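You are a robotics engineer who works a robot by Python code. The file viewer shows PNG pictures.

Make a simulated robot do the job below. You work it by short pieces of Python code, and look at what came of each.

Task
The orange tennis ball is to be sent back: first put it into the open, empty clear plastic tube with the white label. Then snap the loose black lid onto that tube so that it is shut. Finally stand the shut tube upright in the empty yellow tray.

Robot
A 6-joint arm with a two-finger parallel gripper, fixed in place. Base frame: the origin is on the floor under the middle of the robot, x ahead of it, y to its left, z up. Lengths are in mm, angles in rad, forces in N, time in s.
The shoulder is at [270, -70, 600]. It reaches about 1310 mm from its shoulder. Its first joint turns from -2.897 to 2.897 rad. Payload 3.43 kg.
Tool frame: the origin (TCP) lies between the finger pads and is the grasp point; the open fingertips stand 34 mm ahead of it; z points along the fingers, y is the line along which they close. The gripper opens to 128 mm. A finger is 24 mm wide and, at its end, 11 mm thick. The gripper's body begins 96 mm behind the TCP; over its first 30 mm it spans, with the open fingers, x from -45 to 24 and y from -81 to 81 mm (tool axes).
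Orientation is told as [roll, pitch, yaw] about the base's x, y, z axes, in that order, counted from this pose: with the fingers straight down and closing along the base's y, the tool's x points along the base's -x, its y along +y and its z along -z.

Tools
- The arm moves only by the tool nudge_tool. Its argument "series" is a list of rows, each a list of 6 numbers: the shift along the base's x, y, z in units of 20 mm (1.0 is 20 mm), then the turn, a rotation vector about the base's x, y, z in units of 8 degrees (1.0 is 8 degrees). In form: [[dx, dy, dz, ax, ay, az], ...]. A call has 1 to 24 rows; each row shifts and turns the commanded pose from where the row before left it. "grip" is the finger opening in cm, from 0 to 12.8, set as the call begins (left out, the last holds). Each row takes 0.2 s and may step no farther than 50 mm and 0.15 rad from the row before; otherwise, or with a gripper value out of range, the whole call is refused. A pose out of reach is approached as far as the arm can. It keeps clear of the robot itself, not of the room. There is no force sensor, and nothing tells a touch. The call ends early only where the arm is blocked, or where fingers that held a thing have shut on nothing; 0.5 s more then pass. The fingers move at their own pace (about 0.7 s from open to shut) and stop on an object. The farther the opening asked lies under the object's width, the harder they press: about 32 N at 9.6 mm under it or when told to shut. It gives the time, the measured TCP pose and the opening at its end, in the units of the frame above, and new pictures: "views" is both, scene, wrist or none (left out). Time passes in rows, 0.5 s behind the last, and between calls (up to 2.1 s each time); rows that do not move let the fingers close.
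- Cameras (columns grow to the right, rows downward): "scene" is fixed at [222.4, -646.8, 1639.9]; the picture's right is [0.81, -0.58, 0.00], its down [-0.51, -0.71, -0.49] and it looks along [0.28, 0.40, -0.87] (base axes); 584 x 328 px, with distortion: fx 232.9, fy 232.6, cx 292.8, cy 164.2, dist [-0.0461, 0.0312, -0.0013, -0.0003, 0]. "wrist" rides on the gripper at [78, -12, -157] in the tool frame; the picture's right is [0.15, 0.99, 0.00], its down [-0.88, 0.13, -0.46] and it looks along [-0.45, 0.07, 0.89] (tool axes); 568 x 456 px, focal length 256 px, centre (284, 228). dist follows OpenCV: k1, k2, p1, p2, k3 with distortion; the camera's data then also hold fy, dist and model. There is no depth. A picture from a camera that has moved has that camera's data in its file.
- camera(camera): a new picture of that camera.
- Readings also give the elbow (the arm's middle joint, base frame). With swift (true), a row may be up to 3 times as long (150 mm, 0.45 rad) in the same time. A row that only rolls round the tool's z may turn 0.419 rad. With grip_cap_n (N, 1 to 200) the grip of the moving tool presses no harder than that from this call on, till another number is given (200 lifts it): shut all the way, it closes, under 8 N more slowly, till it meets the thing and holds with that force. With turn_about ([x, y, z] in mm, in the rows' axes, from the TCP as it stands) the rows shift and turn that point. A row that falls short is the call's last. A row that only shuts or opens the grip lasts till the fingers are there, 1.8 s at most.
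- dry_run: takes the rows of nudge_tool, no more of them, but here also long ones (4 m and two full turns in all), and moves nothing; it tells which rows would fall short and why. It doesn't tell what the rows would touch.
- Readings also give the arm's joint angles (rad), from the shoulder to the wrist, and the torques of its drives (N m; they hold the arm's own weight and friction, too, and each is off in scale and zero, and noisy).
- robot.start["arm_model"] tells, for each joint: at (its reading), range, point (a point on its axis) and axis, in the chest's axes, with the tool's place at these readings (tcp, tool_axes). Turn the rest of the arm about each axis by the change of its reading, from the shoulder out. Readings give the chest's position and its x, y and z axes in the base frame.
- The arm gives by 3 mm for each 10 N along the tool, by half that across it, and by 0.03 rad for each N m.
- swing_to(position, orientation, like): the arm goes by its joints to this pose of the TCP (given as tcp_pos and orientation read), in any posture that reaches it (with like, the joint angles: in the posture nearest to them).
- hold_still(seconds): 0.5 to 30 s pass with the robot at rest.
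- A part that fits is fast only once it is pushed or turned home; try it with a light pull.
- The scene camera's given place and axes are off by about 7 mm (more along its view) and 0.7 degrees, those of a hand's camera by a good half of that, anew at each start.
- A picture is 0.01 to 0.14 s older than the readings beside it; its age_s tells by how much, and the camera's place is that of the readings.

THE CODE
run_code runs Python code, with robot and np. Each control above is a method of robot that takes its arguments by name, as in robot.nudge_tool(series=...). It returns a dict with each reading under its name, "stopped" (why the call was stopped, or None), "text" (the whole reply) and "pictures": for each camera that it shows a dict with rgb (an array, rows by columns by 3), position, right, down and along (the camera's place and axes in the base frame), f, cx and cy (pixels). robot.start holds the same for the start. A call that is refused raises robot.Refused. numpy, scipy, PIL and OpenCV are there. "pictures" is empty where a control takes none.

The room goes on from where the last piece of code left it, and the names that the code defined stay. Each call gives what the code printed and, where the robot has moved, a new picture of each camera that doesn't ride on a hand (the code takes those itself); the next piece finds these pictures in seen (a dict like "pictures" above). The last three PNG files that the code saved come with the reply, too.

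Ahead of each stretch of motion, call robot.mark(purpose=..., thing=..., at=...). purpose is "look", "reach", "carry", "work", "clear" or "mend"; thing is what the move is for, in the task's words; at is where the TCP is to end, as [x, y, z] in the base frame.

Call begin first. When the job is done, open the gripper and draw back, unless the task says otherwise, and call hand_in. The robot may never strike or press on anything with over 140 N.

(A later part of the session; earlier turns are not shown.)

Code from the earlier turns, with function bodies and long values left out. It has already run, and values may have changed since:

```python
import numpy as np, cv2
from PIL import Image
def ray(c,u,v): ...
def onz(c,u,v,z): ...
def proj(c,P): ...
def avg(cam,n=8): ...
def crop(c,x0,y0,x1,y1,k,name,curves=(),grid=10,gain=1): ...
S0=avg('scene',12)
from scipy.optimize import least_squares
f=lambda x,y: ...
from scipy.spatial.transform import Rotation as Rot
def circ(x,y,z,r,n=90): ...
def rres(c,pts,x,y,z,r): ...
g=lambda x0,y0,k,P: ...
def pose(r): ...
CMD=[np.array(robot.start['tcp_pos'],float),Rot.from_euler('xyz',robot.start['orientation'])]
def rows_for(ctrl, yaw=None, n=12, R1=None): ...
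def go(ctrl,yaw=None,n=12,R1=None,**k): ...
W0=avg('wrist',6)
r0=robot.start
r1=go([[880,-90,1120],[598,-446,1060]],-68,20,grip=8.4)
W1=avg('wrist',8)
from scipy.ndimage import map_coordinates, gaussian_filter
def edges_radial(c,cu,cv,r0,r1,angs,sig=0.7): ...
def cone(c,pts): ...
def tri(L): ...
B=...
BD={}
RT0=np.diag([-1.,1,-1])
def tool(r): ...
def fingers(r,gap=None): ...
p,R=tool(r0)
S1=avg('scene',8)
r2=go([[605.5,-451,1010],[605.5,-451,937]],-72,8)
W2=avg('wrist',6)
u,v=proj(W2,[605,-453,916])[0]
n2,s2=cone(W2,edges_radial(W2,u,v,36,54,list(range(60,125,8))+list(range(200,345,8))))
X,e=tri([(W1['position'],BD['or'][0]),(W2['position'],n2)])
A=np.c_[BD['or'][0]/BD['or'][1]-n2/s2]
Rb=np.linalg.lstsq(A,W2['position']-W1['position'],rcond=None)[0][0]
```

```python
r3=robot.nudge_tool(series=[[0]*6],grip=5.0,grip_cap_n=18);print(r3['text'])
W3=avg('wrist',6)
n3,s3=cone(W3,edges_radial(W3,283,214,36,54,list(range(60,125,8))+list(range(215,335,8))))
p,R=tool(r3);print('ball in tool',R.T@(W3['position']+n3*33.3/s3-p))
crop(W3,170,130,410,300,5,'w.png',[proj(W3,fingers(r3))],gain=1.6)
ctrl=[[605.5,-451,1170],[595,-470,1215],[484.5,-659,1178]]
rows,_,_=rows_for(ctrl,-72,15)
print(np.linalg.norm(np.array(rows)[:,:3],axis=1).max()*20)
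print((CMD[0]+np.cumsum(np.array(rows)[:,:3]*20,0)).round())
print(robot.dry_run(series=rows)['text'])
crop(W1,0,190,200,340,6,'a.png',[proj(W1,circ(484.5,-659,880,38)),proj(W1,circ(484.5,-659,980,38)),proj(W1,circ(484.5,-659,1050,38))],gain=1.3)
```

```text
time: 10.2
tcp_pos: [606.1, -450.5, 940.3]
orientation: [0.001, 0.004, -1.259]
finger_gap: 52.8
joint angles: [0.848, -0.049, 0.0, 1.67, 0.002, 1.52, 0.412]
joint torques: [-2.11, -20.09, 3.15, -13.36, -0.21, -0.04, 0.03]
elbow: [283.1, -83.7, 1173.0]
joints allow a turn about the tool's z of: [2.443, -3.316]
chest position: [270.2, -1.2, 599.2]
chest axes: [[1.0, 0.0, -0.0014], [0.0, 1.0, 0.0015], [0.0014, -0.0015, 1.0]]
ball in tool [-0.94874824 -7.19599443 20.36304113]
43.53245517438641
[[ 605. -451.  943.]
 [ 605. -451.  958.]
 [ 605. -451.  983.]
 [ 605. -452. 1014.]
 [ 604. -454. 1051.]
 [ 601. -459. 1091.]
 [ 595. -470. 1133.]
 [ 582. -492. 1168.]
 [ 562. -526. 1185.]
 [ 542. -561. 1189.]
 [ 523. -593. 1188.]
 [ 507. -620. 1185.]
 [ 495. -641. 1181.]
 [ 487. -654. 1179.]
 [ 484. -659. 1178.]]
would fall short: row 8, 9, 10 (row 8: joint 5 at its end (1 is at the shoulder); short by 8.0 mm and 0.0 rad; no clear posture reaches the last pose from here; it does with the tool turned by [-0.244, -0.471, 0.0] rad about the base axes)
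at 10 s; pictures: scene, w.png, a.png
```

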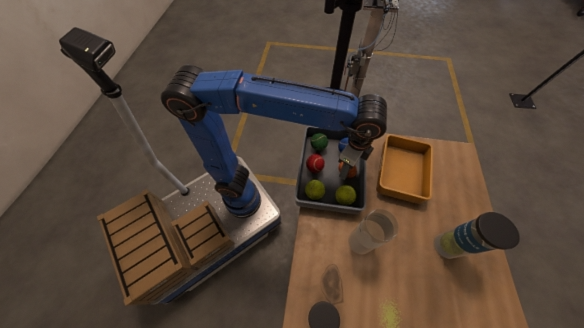

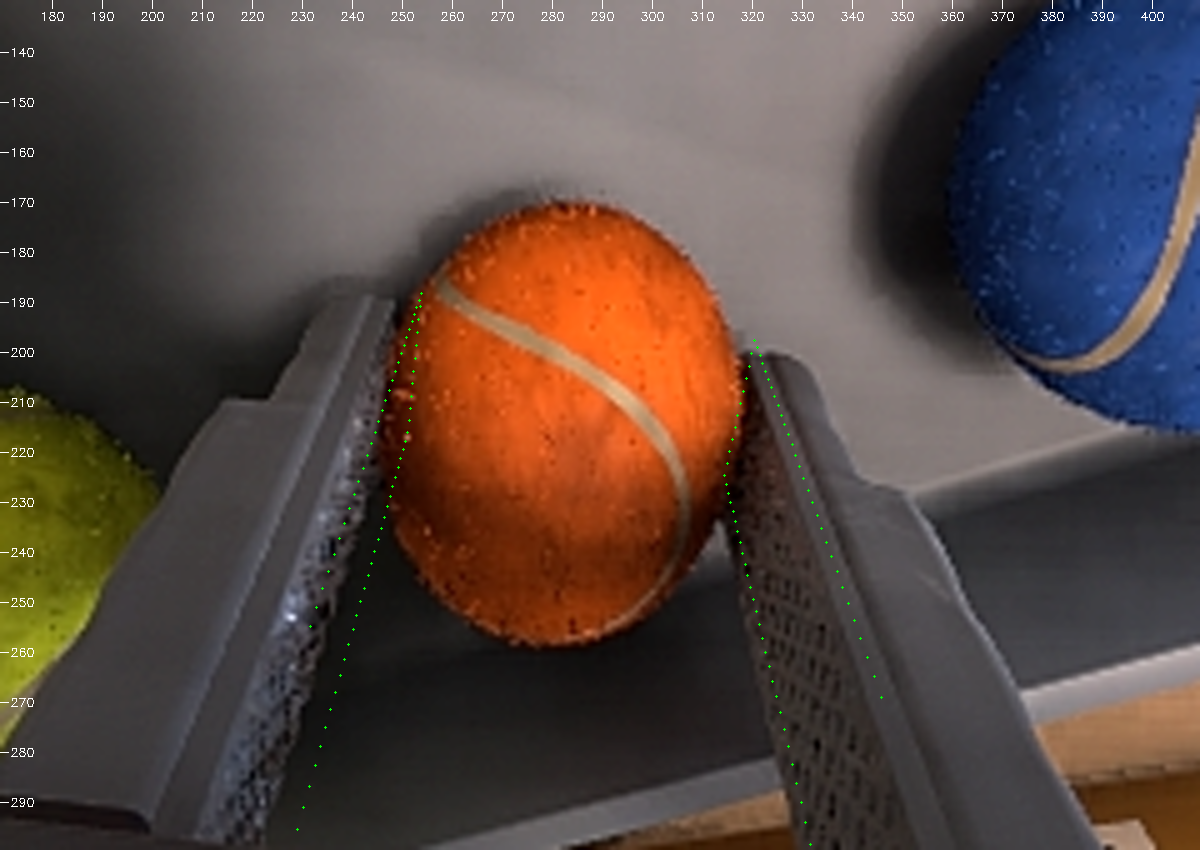

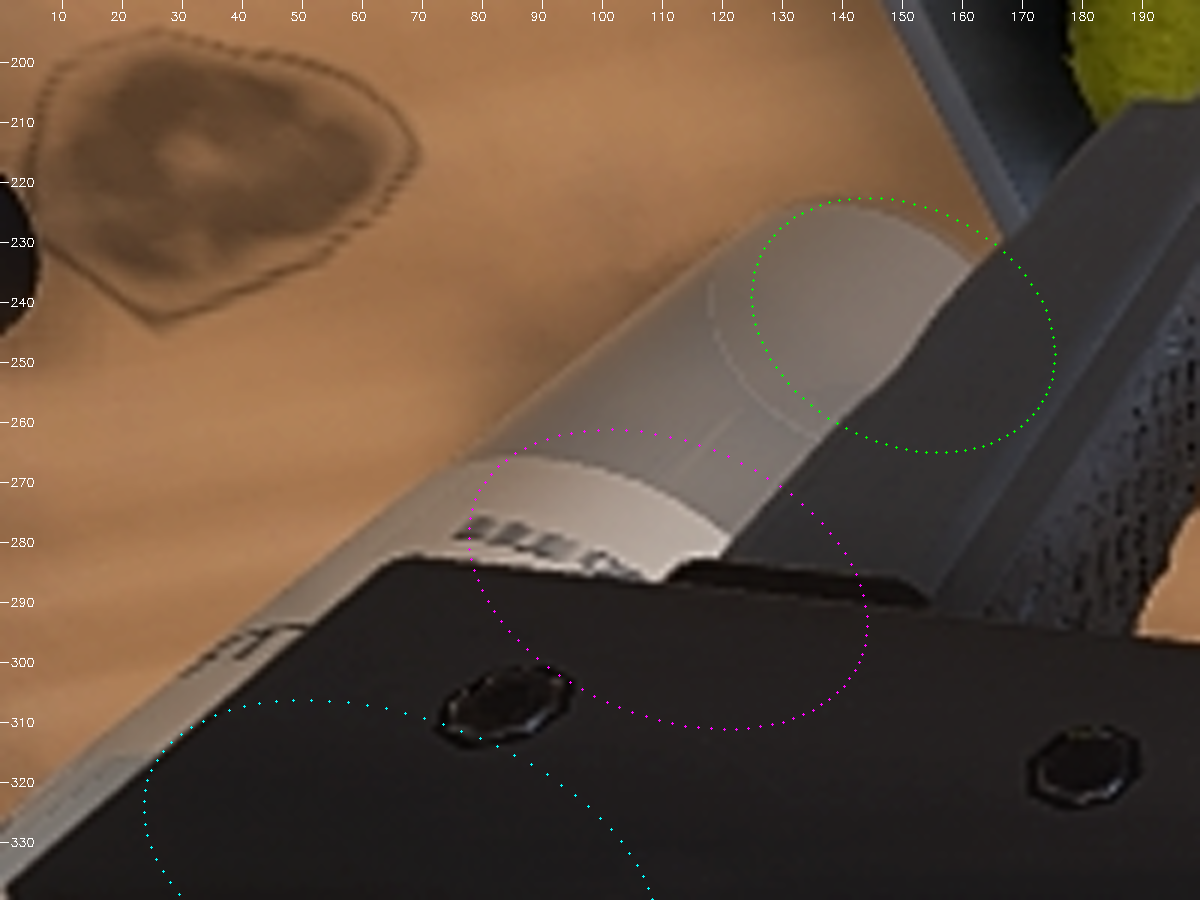

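```python
def ori(yaw,tilt): return Rot.from_euler('xyz',[0,-tilt,yaw],degrees=True)
def tcp_for(P,off,R): return np.array(P,float)-R.as_matrix()@RT0@np.array(off,float)
Rb=ori(-72,12)
T=tcp_for([483,-659,1156],[0,0,21],Rb);print(T)
ctrl=[[605.5,-451,1160],[595,-470,1205],T]
rows,_,_=rows_for(ctrl,R1=Rb,n=15)
d=robot.dry_run(series=rows)['text'];print(d)
if d.startswith('every'):
    robot.mark(purpose='carry',thing='orange tennis ball',at=[481.5,-655,1132])
    r4=go(ctrl,R1=Rb,n=15)
    W4=avg('wrist',8);S4=avg('scene',8)
    crop(W4,0,0,568,456,2,'w.png',[proj(W4,circ(483,-659,882,38)),proj(W4,circ(483,-659,1090,38))],grid=50,gain=1.2)
    crop(W4,190,50,380,270,5,'a.png',gain=1.4)
    crop(S4,320,150,450,280,8,'s.png',gain=1.4)
```

```text
[ 481.65078684 -654.84754886 1176.54109962]
every row is in reach
time: 13.6
tcp_pos: [482.4, -655.5, 1179.9]
orientation: [0.0, -0.207, -1.259]
finger_gap: 52.5
joint angles: [1.222, 0.213, 0.0, 0.845, -0.009, 1.874, 0.035]
joint torques: [-1.88, -30.92, 3.21, -10.33, -0.25, -0.42, 0.03]
elbow: [325.7, -226.5, 1148.3]
joints allow a turn about the tool's z of: [2.967, -2.967]
chest position: [270.2, -1.6, 599.2]
chest axes: [[1.0, 0.0, -0.0013], [0.0, 1.0, 0.0022], [0.0013, -0.0022, 1.0]]
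stopped None cmd [ 481.65078684 -654.84754886 1176.54109962]
at 14 s; pictures: scene, w.png, a.png, s.png
```

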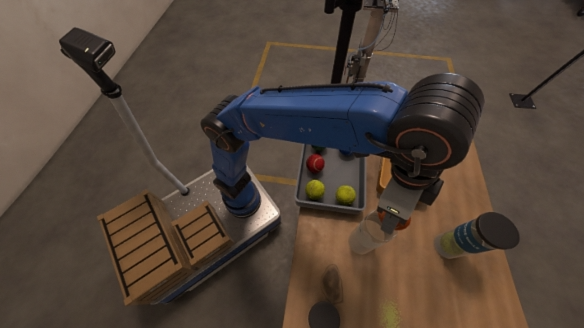

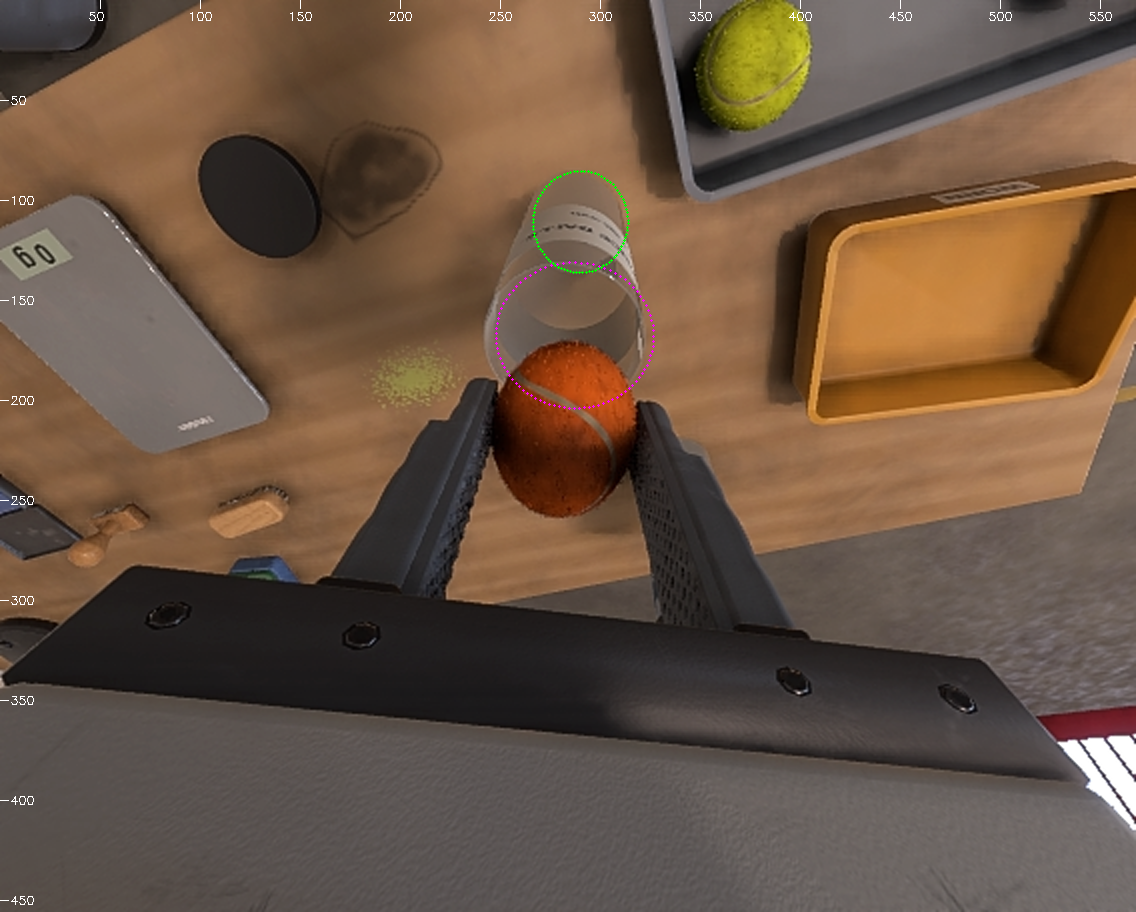

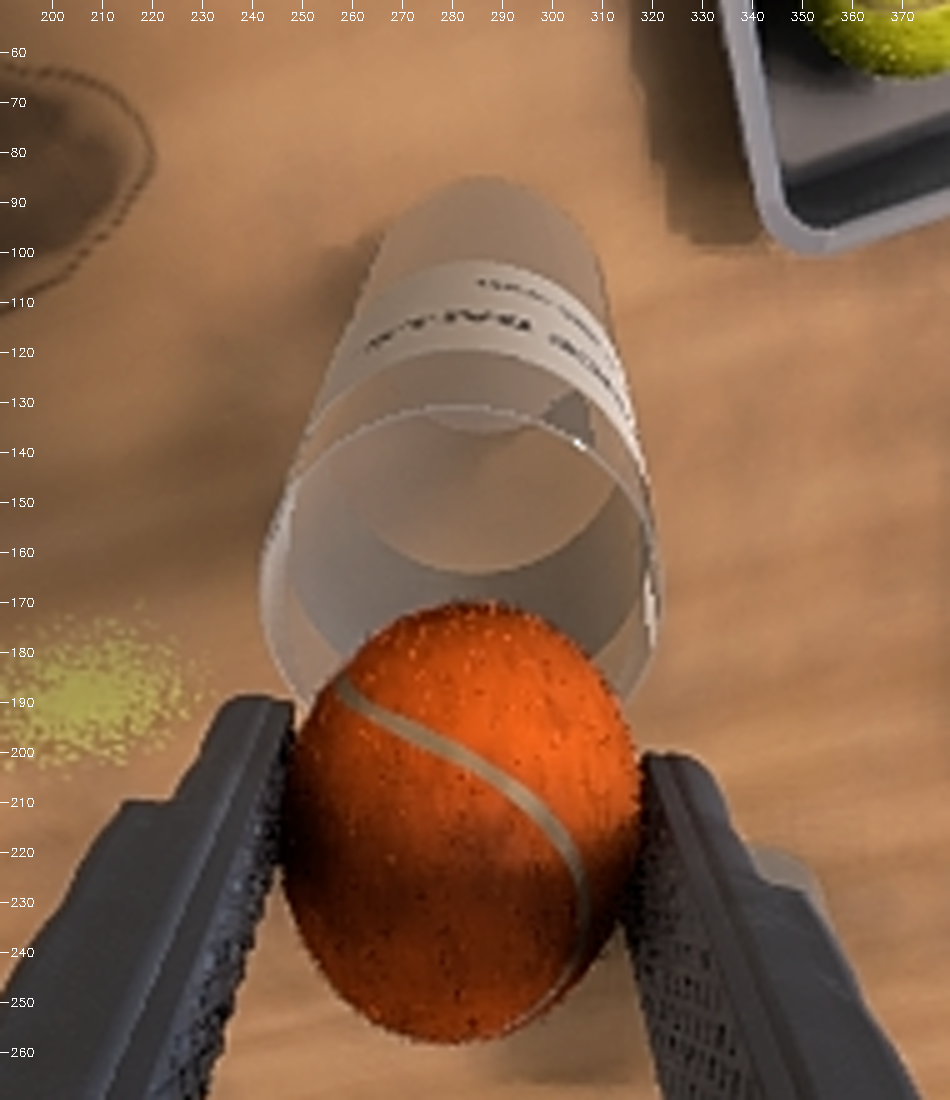

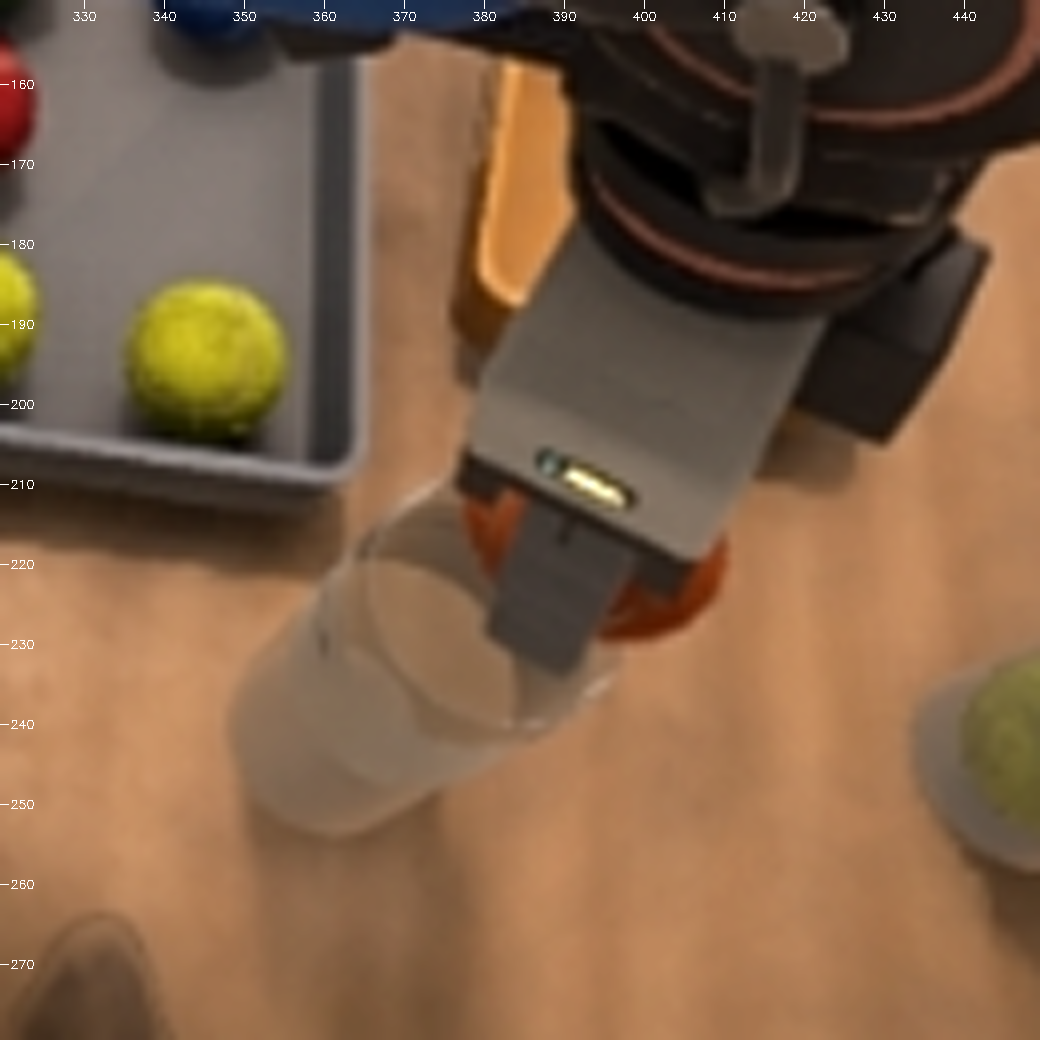

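```python
rim4=g(190,50,5,[(260,585),(268,535),(295,482),(340,442),(400,413),(460,405),(530,416),(590,446),(630,490),(655,545),(663,600),(655,655),(630,705),(266,645),(282,690)])
base4=g(190,50,5,[(485,176),(440,184),(405,207),(535,187),(575,217),(597,255),(490,431),(450,427),(530,422)])
r=least_squares(lambda p:rres(W4,rim4,p[0],p[1],p[2],p[3])+rres(W4,base4,p[0],p[1],882,p[3]),[480,-655,1090,38]);print(r.x,r.fun.round(1))
for rr in(37,38,39):
    r=least_squares(lambda p:rres(W4,rim4,p[0],p[1],p[2],rr),[480,-655,1090]);print(rr,r.x)
    r=least_squares(lambda p:rres(W4,base4,p[0],p[1],p[2],rr),[480,-655,880]);print(rr,r.x)
p,R=tool(r4)
be=edges_radial(W4,282,214,31,50,list(range(0,360,10)))
el=cv2.fitEllipse(be.astype(np.float32));print(el)
d=R.T@ray(W4,281.8,214);c=R.T@(W4['position']-p);print(c,c+d*(21-c[2])/d[2])
lid4=edges_radial(W4,129.5,98,20,40,range(0,360,12))
for z in (885,890,895,900):
    r=least_squares(lambda p:rres(W4,lid4,p[0],p[1],z,p[2]),[250,-750,43]);print(z,r.x,np.abs(r.fun).max())
crop(W4,85,50,235,135,8,'a.png',[lid4],gain=1.8)
crop(W0,150,160,430,330,4,'b.png',gain=2.2)
crop(W4,210,175,360,300,8,'c.png',gain=2.0)
```

```text
[ 478.47179185 -660.89733973 1093.73187394   38.79526078] [-0.5 -0.3  0.1 -0.1  0.2  0.3  0.6  0.8  0.4 -0.2 -0.2  0.1  0.5  0.
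  1.1 -0.6 -0.2 -0.1 -0.5 -0.2 -0.3 -0.4  0.1 -0.5]
37 [ 476.45369684 -655.53044825 1105.20579681]
37 [ 476.72149817 -656.87698338  899.2389174 ]
38 [ 477.50649946 -658.21775767 1099.44919672]
38 [ 477.78153867 -659.60068565  887.91564483]
39 [ 478.55930208 -660.90506708 1093.69259663]
39 [ 478.84157916 -662.32438789  876.59237239]
((281.3890380859375, 214.432373046875), (76.48011016845703, 87.15711975097656), 5.994171142578125)
[  77.6434309   -12.24228053 -157.62260055] [-1.15222505 -2.51418718 21.        ]
885 [ 248.84831635 -754.53381242   45.13642509] 2.9391298201656824
890 [ 251.02573649 -752.2434868    44.61545988] 2.9052063159634542
895 [ 253.20315663 -749.95316119   44.09449468] 2.87128281095967
900 [ 255.38057678 -747.66283557   43.57352948] 2.8373593135730744
at 14 s; pictures: a.png, b.png, c.png
```

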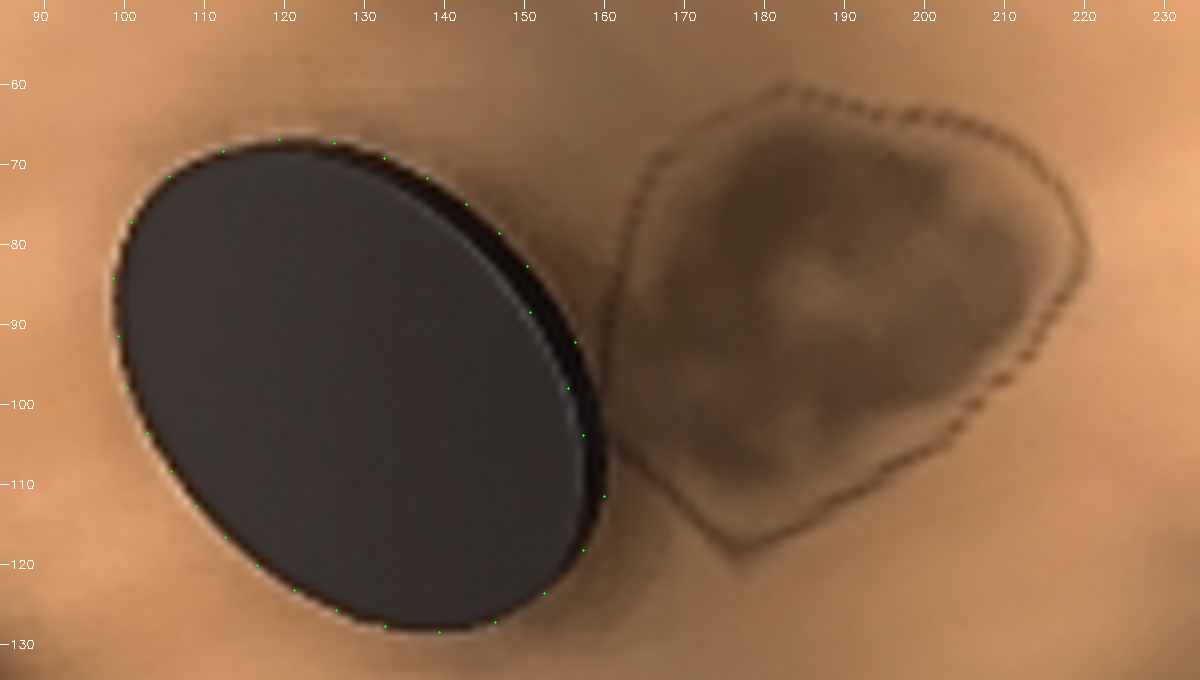

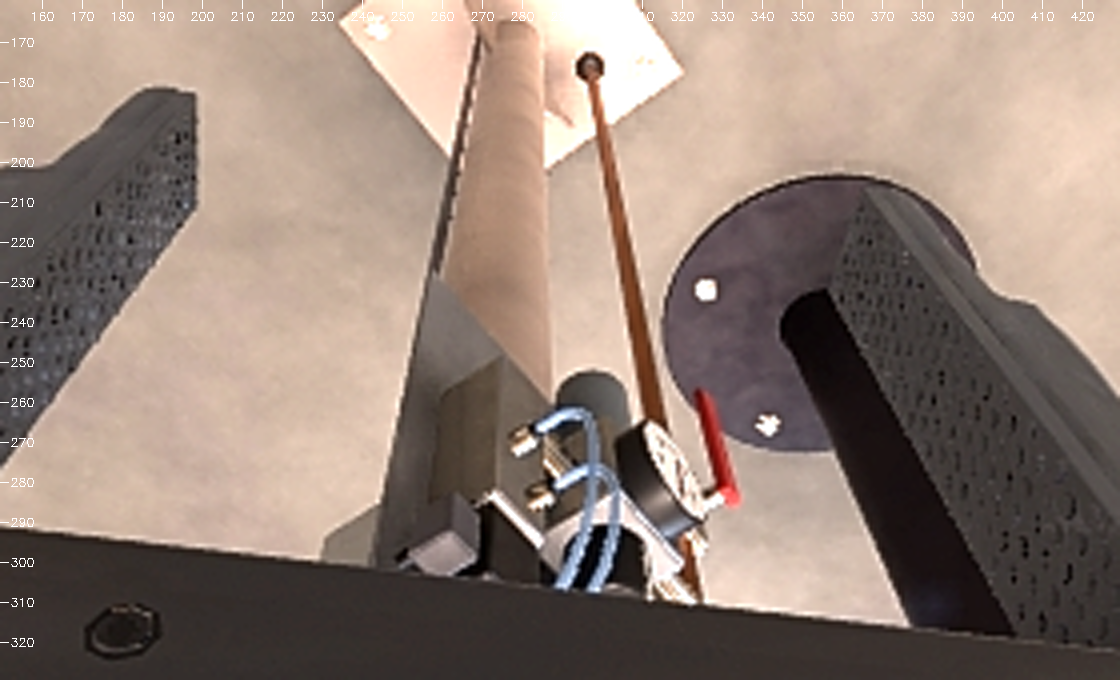

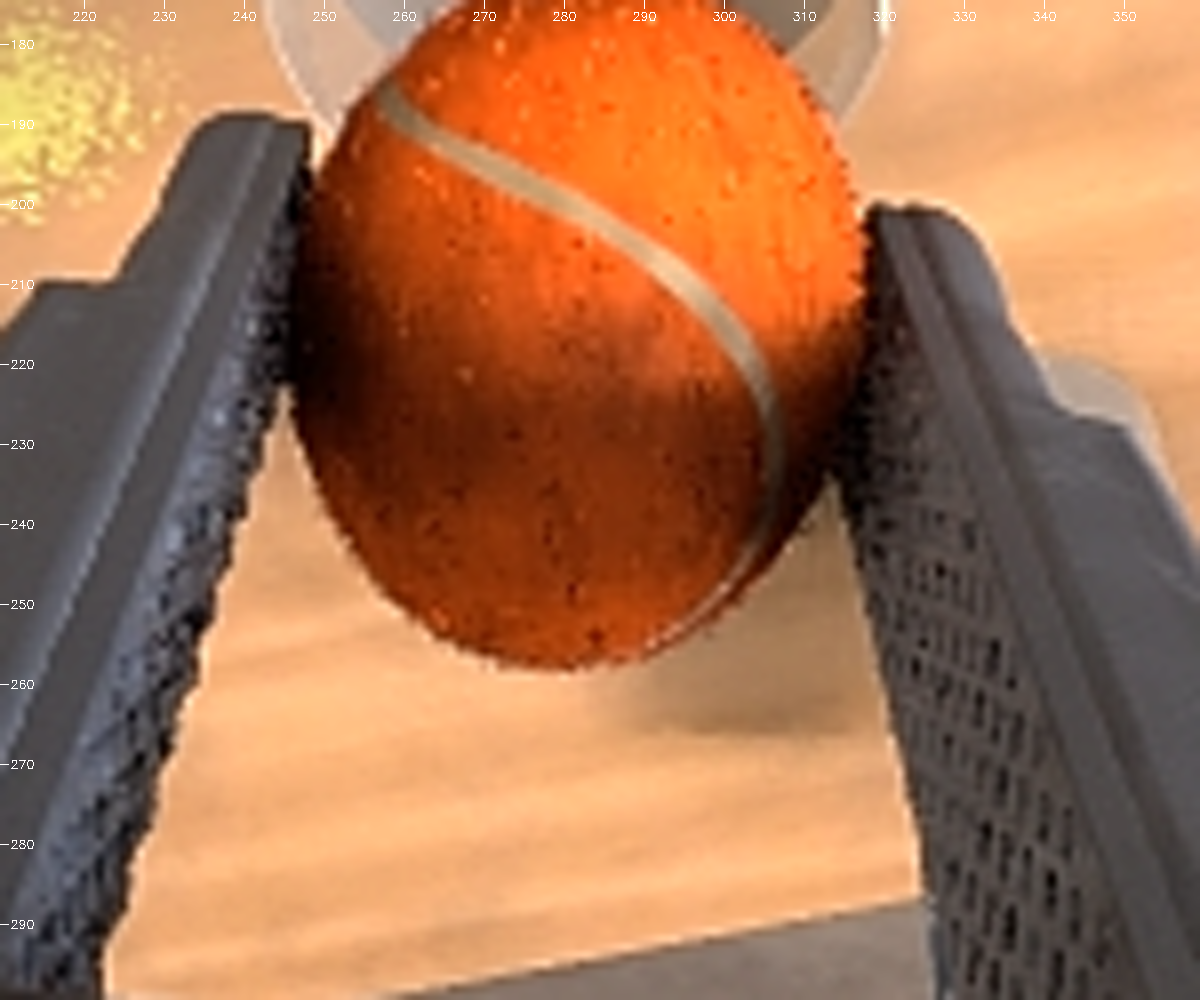

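```python
def ortho(c,x0,y0,x1,y1,z,res=1.):
    X,Y=np.meshgrid(np.arange(x0,x1,res),np.arange(y1,y0,-res))
    uv=proj(c,np.c_[X.ravel(),Y.ravel(),np.full(X.size,z)]).astype(np.float32)
    return cv2.remap(c['rgb'],uv[:,0].reshape(X.shape),uv[:,1].reshape(X.shape),cv2.INTER_CUBIC)
print(tri([(W1['position'],ray(W1,26.3,243.3)),(W4['position'],ray(W4,176.8,118.5))]))
print(tri([(W1['position'],ray(W1,26.3,243.3)),(S0['position'],ray(S0,342.6,301.8))]))
ims=[ortho(c,260,-770,420,-630,882,.4) for c in(W1,W4,S0)]
Image.fromarray(np.hstack(ims)).save('a.png')
n,s=cone(W4,edges_radial(W4,376.5,32,22,40,list(range(-30,230,10))));print(W4['position']+n*33.3/s)
n1,s1=cone(W1,edges_radial(W1,205.5,195,22,33,list(range(140,310,8))));print(W1['position']+n1*33.3/s1,tri([(W1['position'],n1),(W4['position'],n)]))
```

```text
(array([ 321.93664465, -750.30587908,  883.98243563]), [np.float64(0.31231423391732394), np.float64(0.3123142339172597)])
(array([ 322.51129883, -749.29973964,  884.76650009]), [np.float64(0.3761116395991013), np.float64(0.376111639599123)])
[ 539.62935807 -519.70180074  895.2377286 ]
[ 530.5161951  -524.43368269  914.04500088] (array([ 532.18890329, -521.41816842,  921.76724827]), [np.float64(1.1634054798306528), np.float64(1.1634054798305078)])
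at 14 s; pictures: a.png
```

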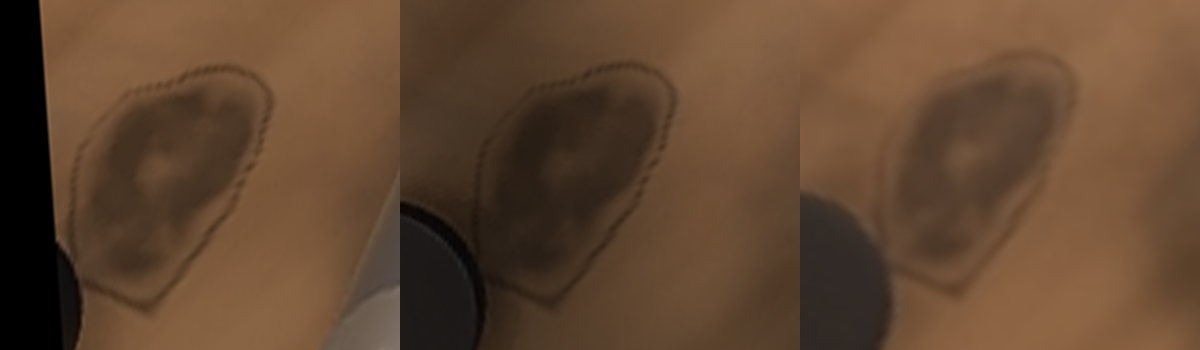

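```python
T=CMD[0]+[-3.6,1.6,-41]
robot.mark(purpose='carry',thing='orange tennis ball',at=T.tolist())
r5=go([T],n=4)
W5=avg('wrist',8);S5=avg('scene',8)
crop(W5,190,50,380,270,5,'a.png',[proj(W5,circ(478.1,-659.7,1096.3,38.5,40))],gain=1.4)
crop(S5,320,150,450,280,8,'s.png',gain=1.4)
```

```text
time: 14.9
tcp_pos: [478.3, -654.2, 1137.9]
orientation: [-0.002, -0.207, -1.259]
finger_gap: 52.5
joint angles: [1.225, 0.154, 0.0, 1.025, -0.009, 1.754, 0.033]
joint torques: [-1.8, -30.03, 2.98, -11.39, -0.21, -0.39, -0.03]
elbow: [315.0, -196.2, 1162.2]
joints allow a turn about the tool's z of: [2.967, -2.967]
chest position: [270.2, -1.6, 599.2]
chest axes: [[1.0, 0.0, -0.0013], [0.0, 1.0, 0.0021], [0.0013, -0.0021, 1.0]]
stopped None cmd [ 478.05078684 -653.24754886 1135.54109962]
at 15 s; pictures: scene, a.png, s.png
```

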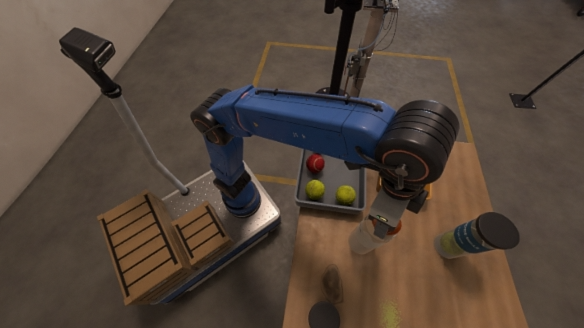

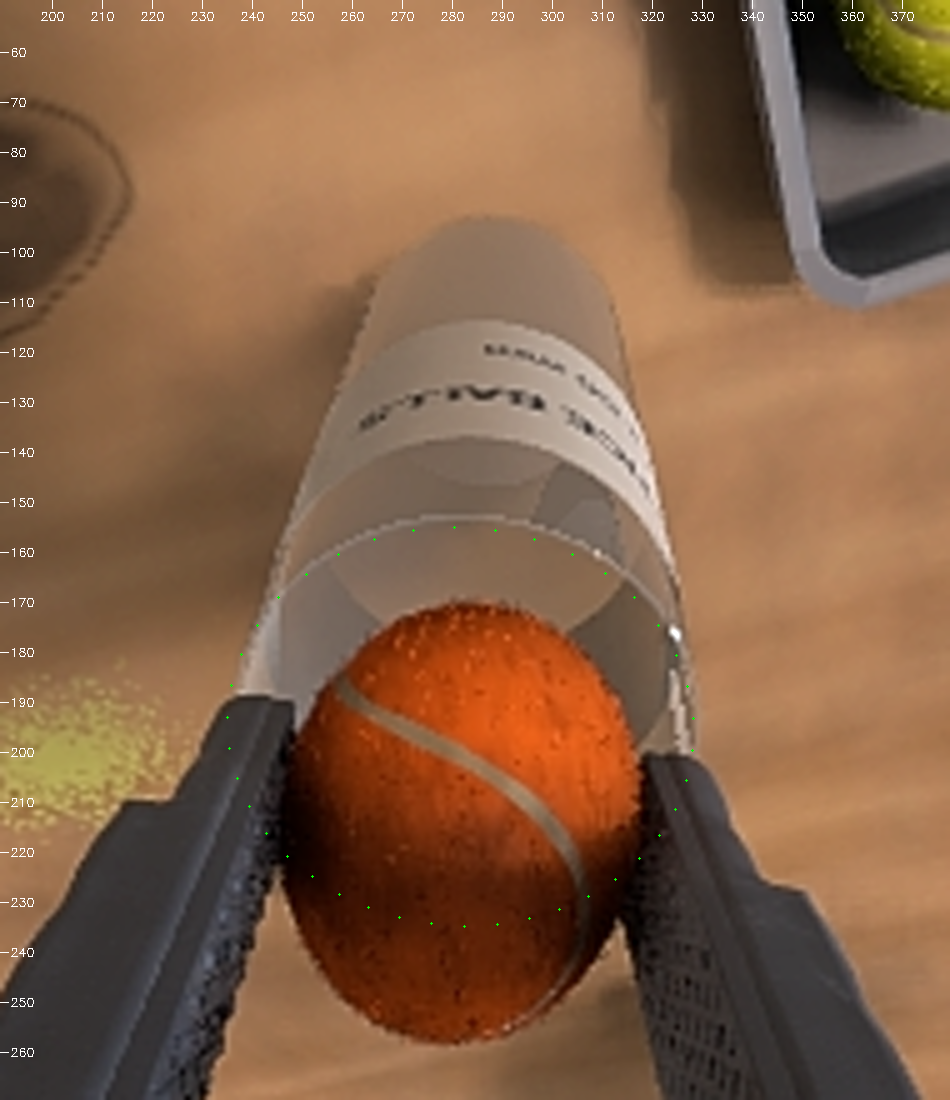

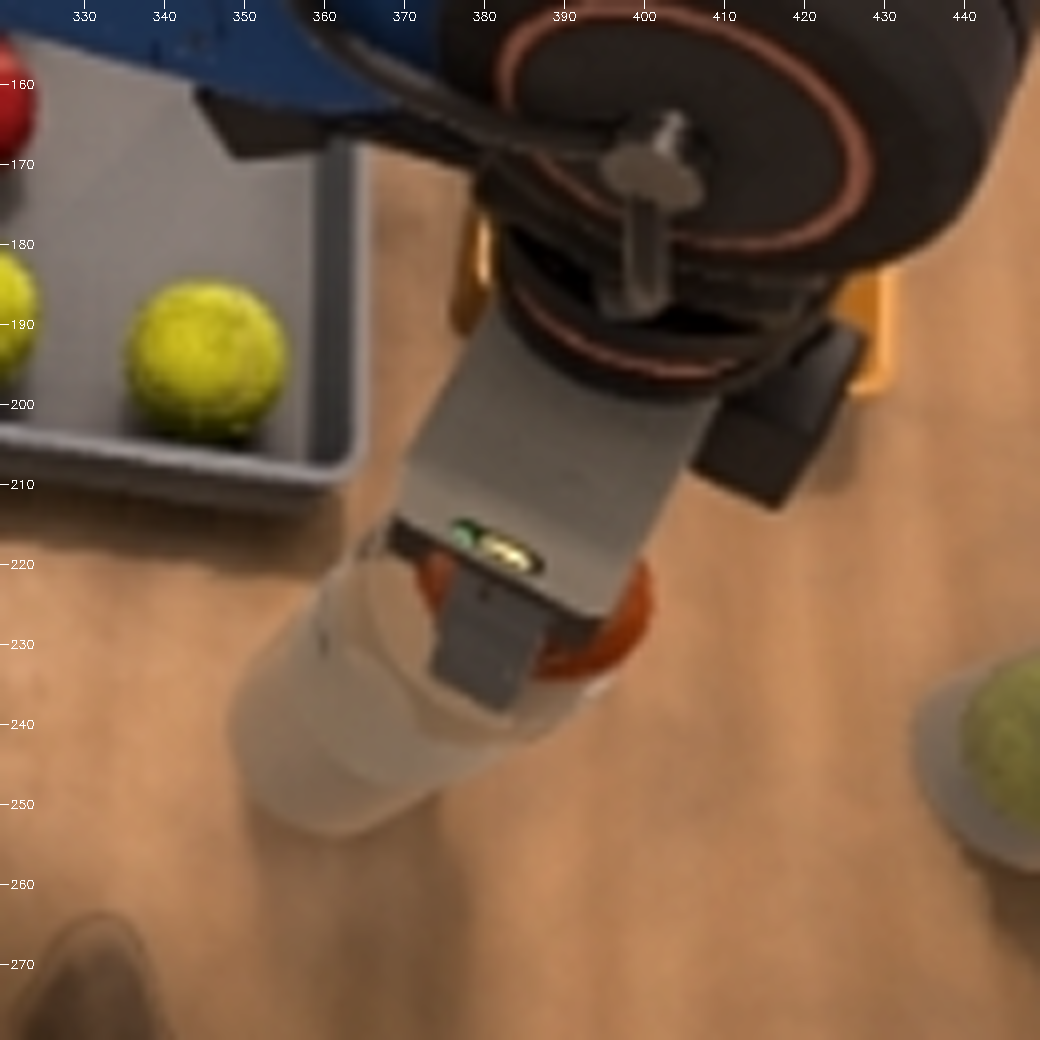

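```python
rim5=g(190,50,5,[(240,680),(252,635),(280,592),(330,550),(400,522),(470,513),(540,523),(600,549),(650,592),(682,640),(695,700),(696,740)])
base5=g(190,50,5,[(490,215),(440,225),(400,255),(540,226),(585,260),(608,300),(490,485),(445,479),(540,475)])
r=least_squares(lambda p:rres(W4,rim4,*p)+rres(W5,rim5,*p),[480,-655,1090,38]);print(r.x,r.fun.round(1))
for z in(1090,1094,1098):
    r=least_squares(lambda p:rres(W5,rim5,p[0],p[1],z,p[2]),[480,-655,38]);print(z,r.x)
r=least_squares(lambda p:rres(W5,base5,p[0],p[1],884,p[2]),[480,-655,38]);print(r.x)
p,R=tool(r5);print('ball',p+R@[-1.15,-2.5,21])
print(R.T@(W5['position']-p),R.T@W5['along'])
```

```text
[ 482.60371532 -669.79299097 1074.00596042   42.46322643] [-0.2  0.   0.2 -0.1  0.1  0.1  0.1  0.2 -0.4 -1.  -1.1 -0.8 -0.3  0.4
  1.5 -0.9 -0.5 -0.5 -0.4 -0.4  0.1  0.5  0.8  0.8  0.9  0.3  0.6]
1090 [ 479.34383039 -659.95083285   38.93170587]
1094 [ 478.38785971 -657.66066512   38.0980505 ]
1098 [ 477.43188904 -655.3704974    37.26439513]
[ 478.02966232 -659.35221784   38.14988939]
ball [ 477.54952593 -660.15792484 1117.58959822]
[  78.80646756  -10.7697161  -158.45871351] [-0.45092504  0.06649942  0.89004875]
at 15 s; pictures: none, as the robot has not moved
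```

```python
robot.mark(purpose='clear',thing='orange tennis ball',at=CMD[0].tolist())
r6=robot.nudge_tool(series=[[0]*6],grip=10.6);print(r6['text'])
W6=avg('wrist',10);S6=avg('scene',8)
crop(W6,190,50,380,270,5,'a.png',gain=1.4)
crop(S6,320,150,450,280,8,'s.png',gain=1.4)
crop(W6,0,0,568,456,2,'w.png',grid=50,gain=1.2)
```

```text
time: 15.8
tcp_pos: [479.7, -653.6, 1139.0]
orientation: [0.0, -0.207, -1.259]
finger_gap: 106.0
joint angles: [1.223, 0.154, 0.0, 1.023, -0.007, 1.754, 0.033]
joint torques: [-1.36, -29.76, 3.08, -10.96, -0.12, -0.37, -0.03]
elbow: [315.0, -196.2, 1162.2]
joints allow a turn about the tool's z of: [2.967, -2.967]
chest position: [270.2, -1.5, 599.2]
chest axes: [[1.0, 0.0, -0.0013], [0.0, 1.0, 0.0021], [0.0013, -0.0021, 1.0]]
at 16 s; pictures: scene, a.png, s.png, w.png
```

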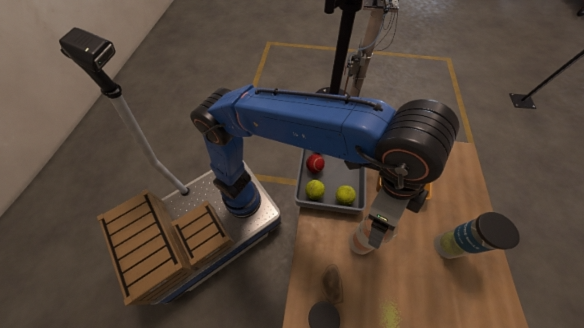

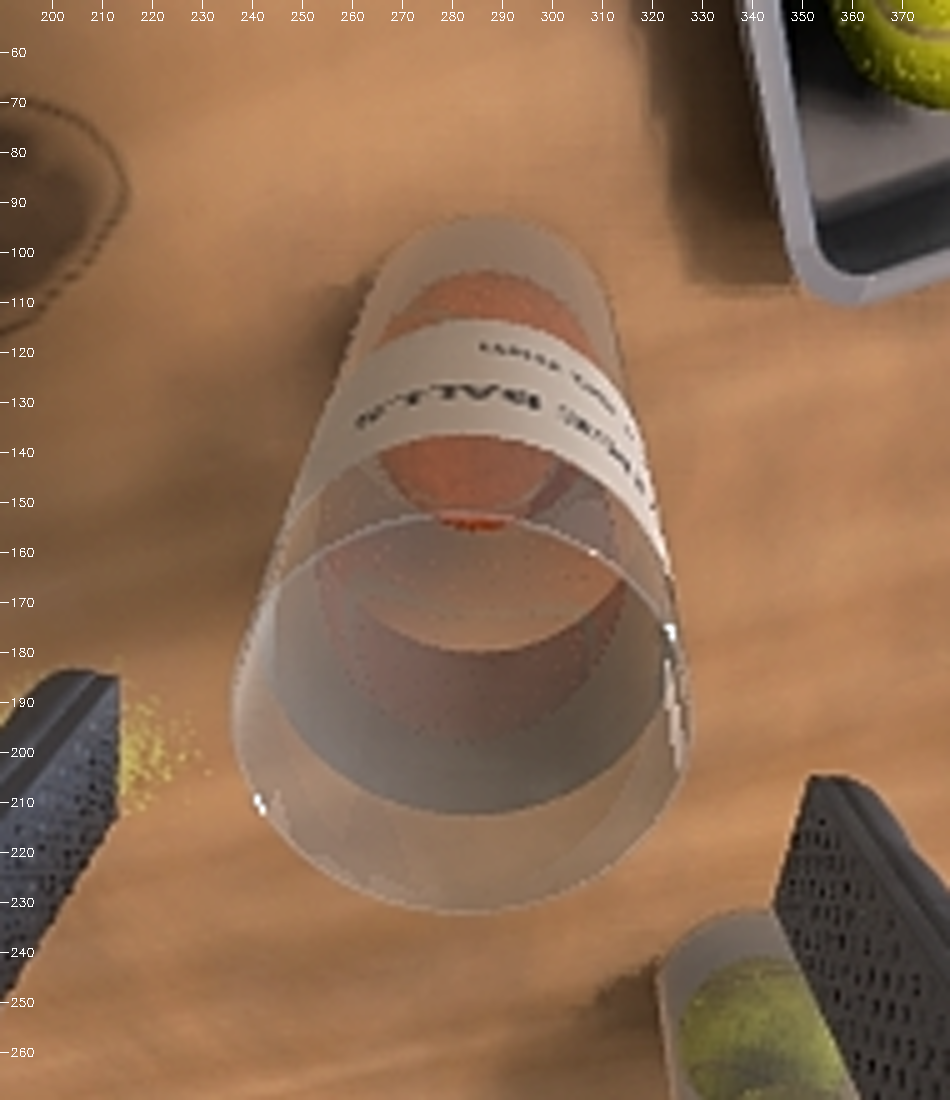

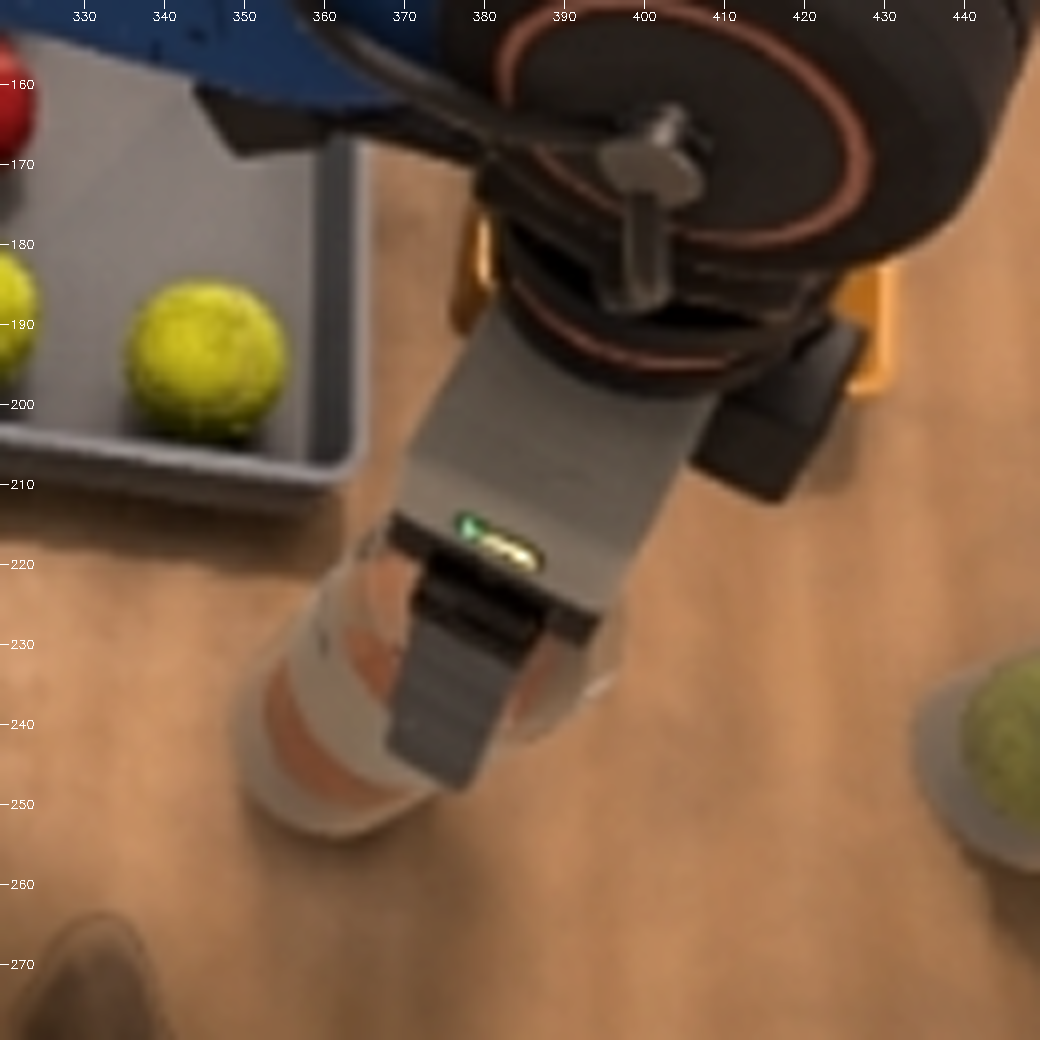

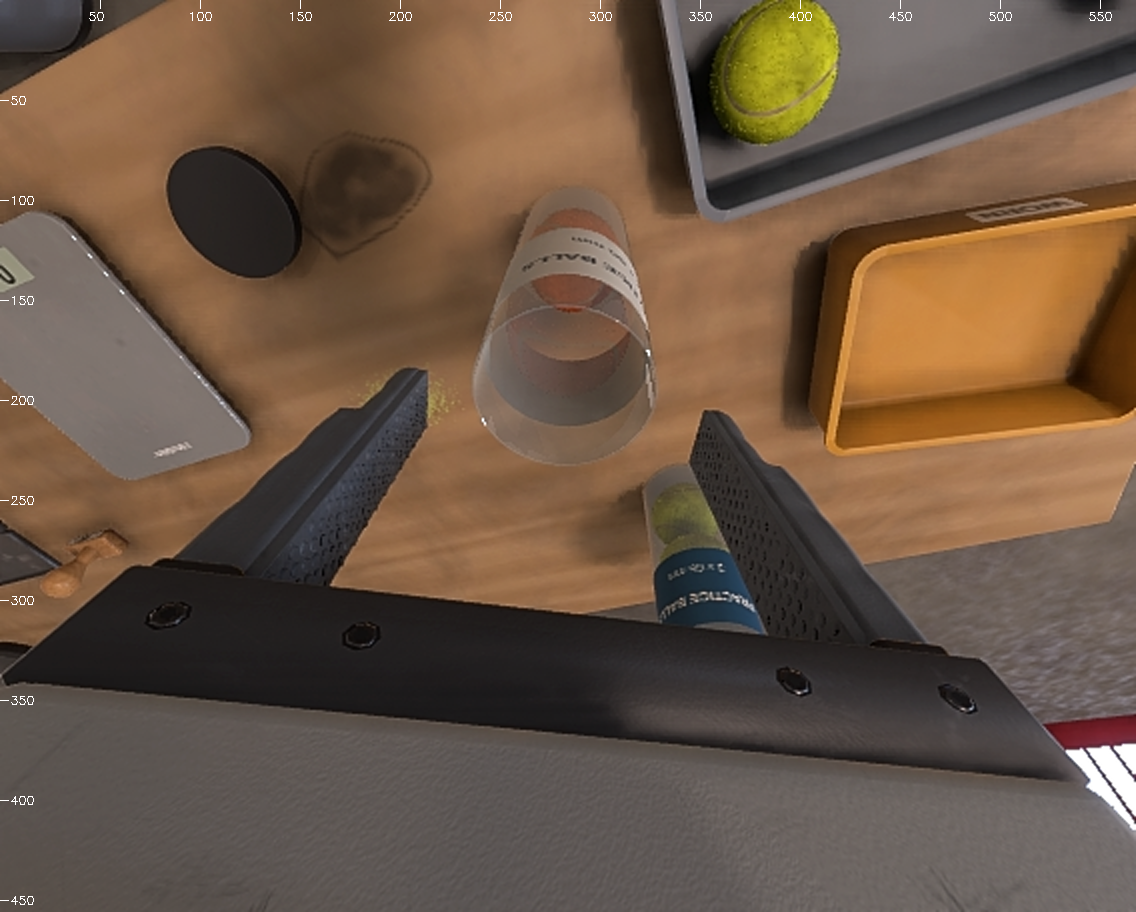

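```python
W6=avg('wrist',10);S6=avg('scene',8)
crop(W6,225,135,340,245,9,'a.png',gain=1.5)
crop(W6,70,60,170,150,10,'b.png',gain=2.0)
def patch(c,x0,y0,w,h,k,gain):
    crop(c,x0,y0,x0+w,y0+h,k,'t.jpg',gain=gain);return np.array(Image.open('t.jpg'))
Image.fromarray(np.vstack([np.hstack([patch(W0,175,172,36,50,10,2),patch(W6,190,172,36,50,10,2),patch(W2,205,172,36,50,10,2.6)]),np.hstack([patch(W0,350,195,36,50,10,2.6),patch(W6,335,195,36,50,10,2),patch(W2,322,195,36,50,10,2.4)])])).save('c.png')
```

```text
at 16 s; pictures: a.png, b.png, c.png
```

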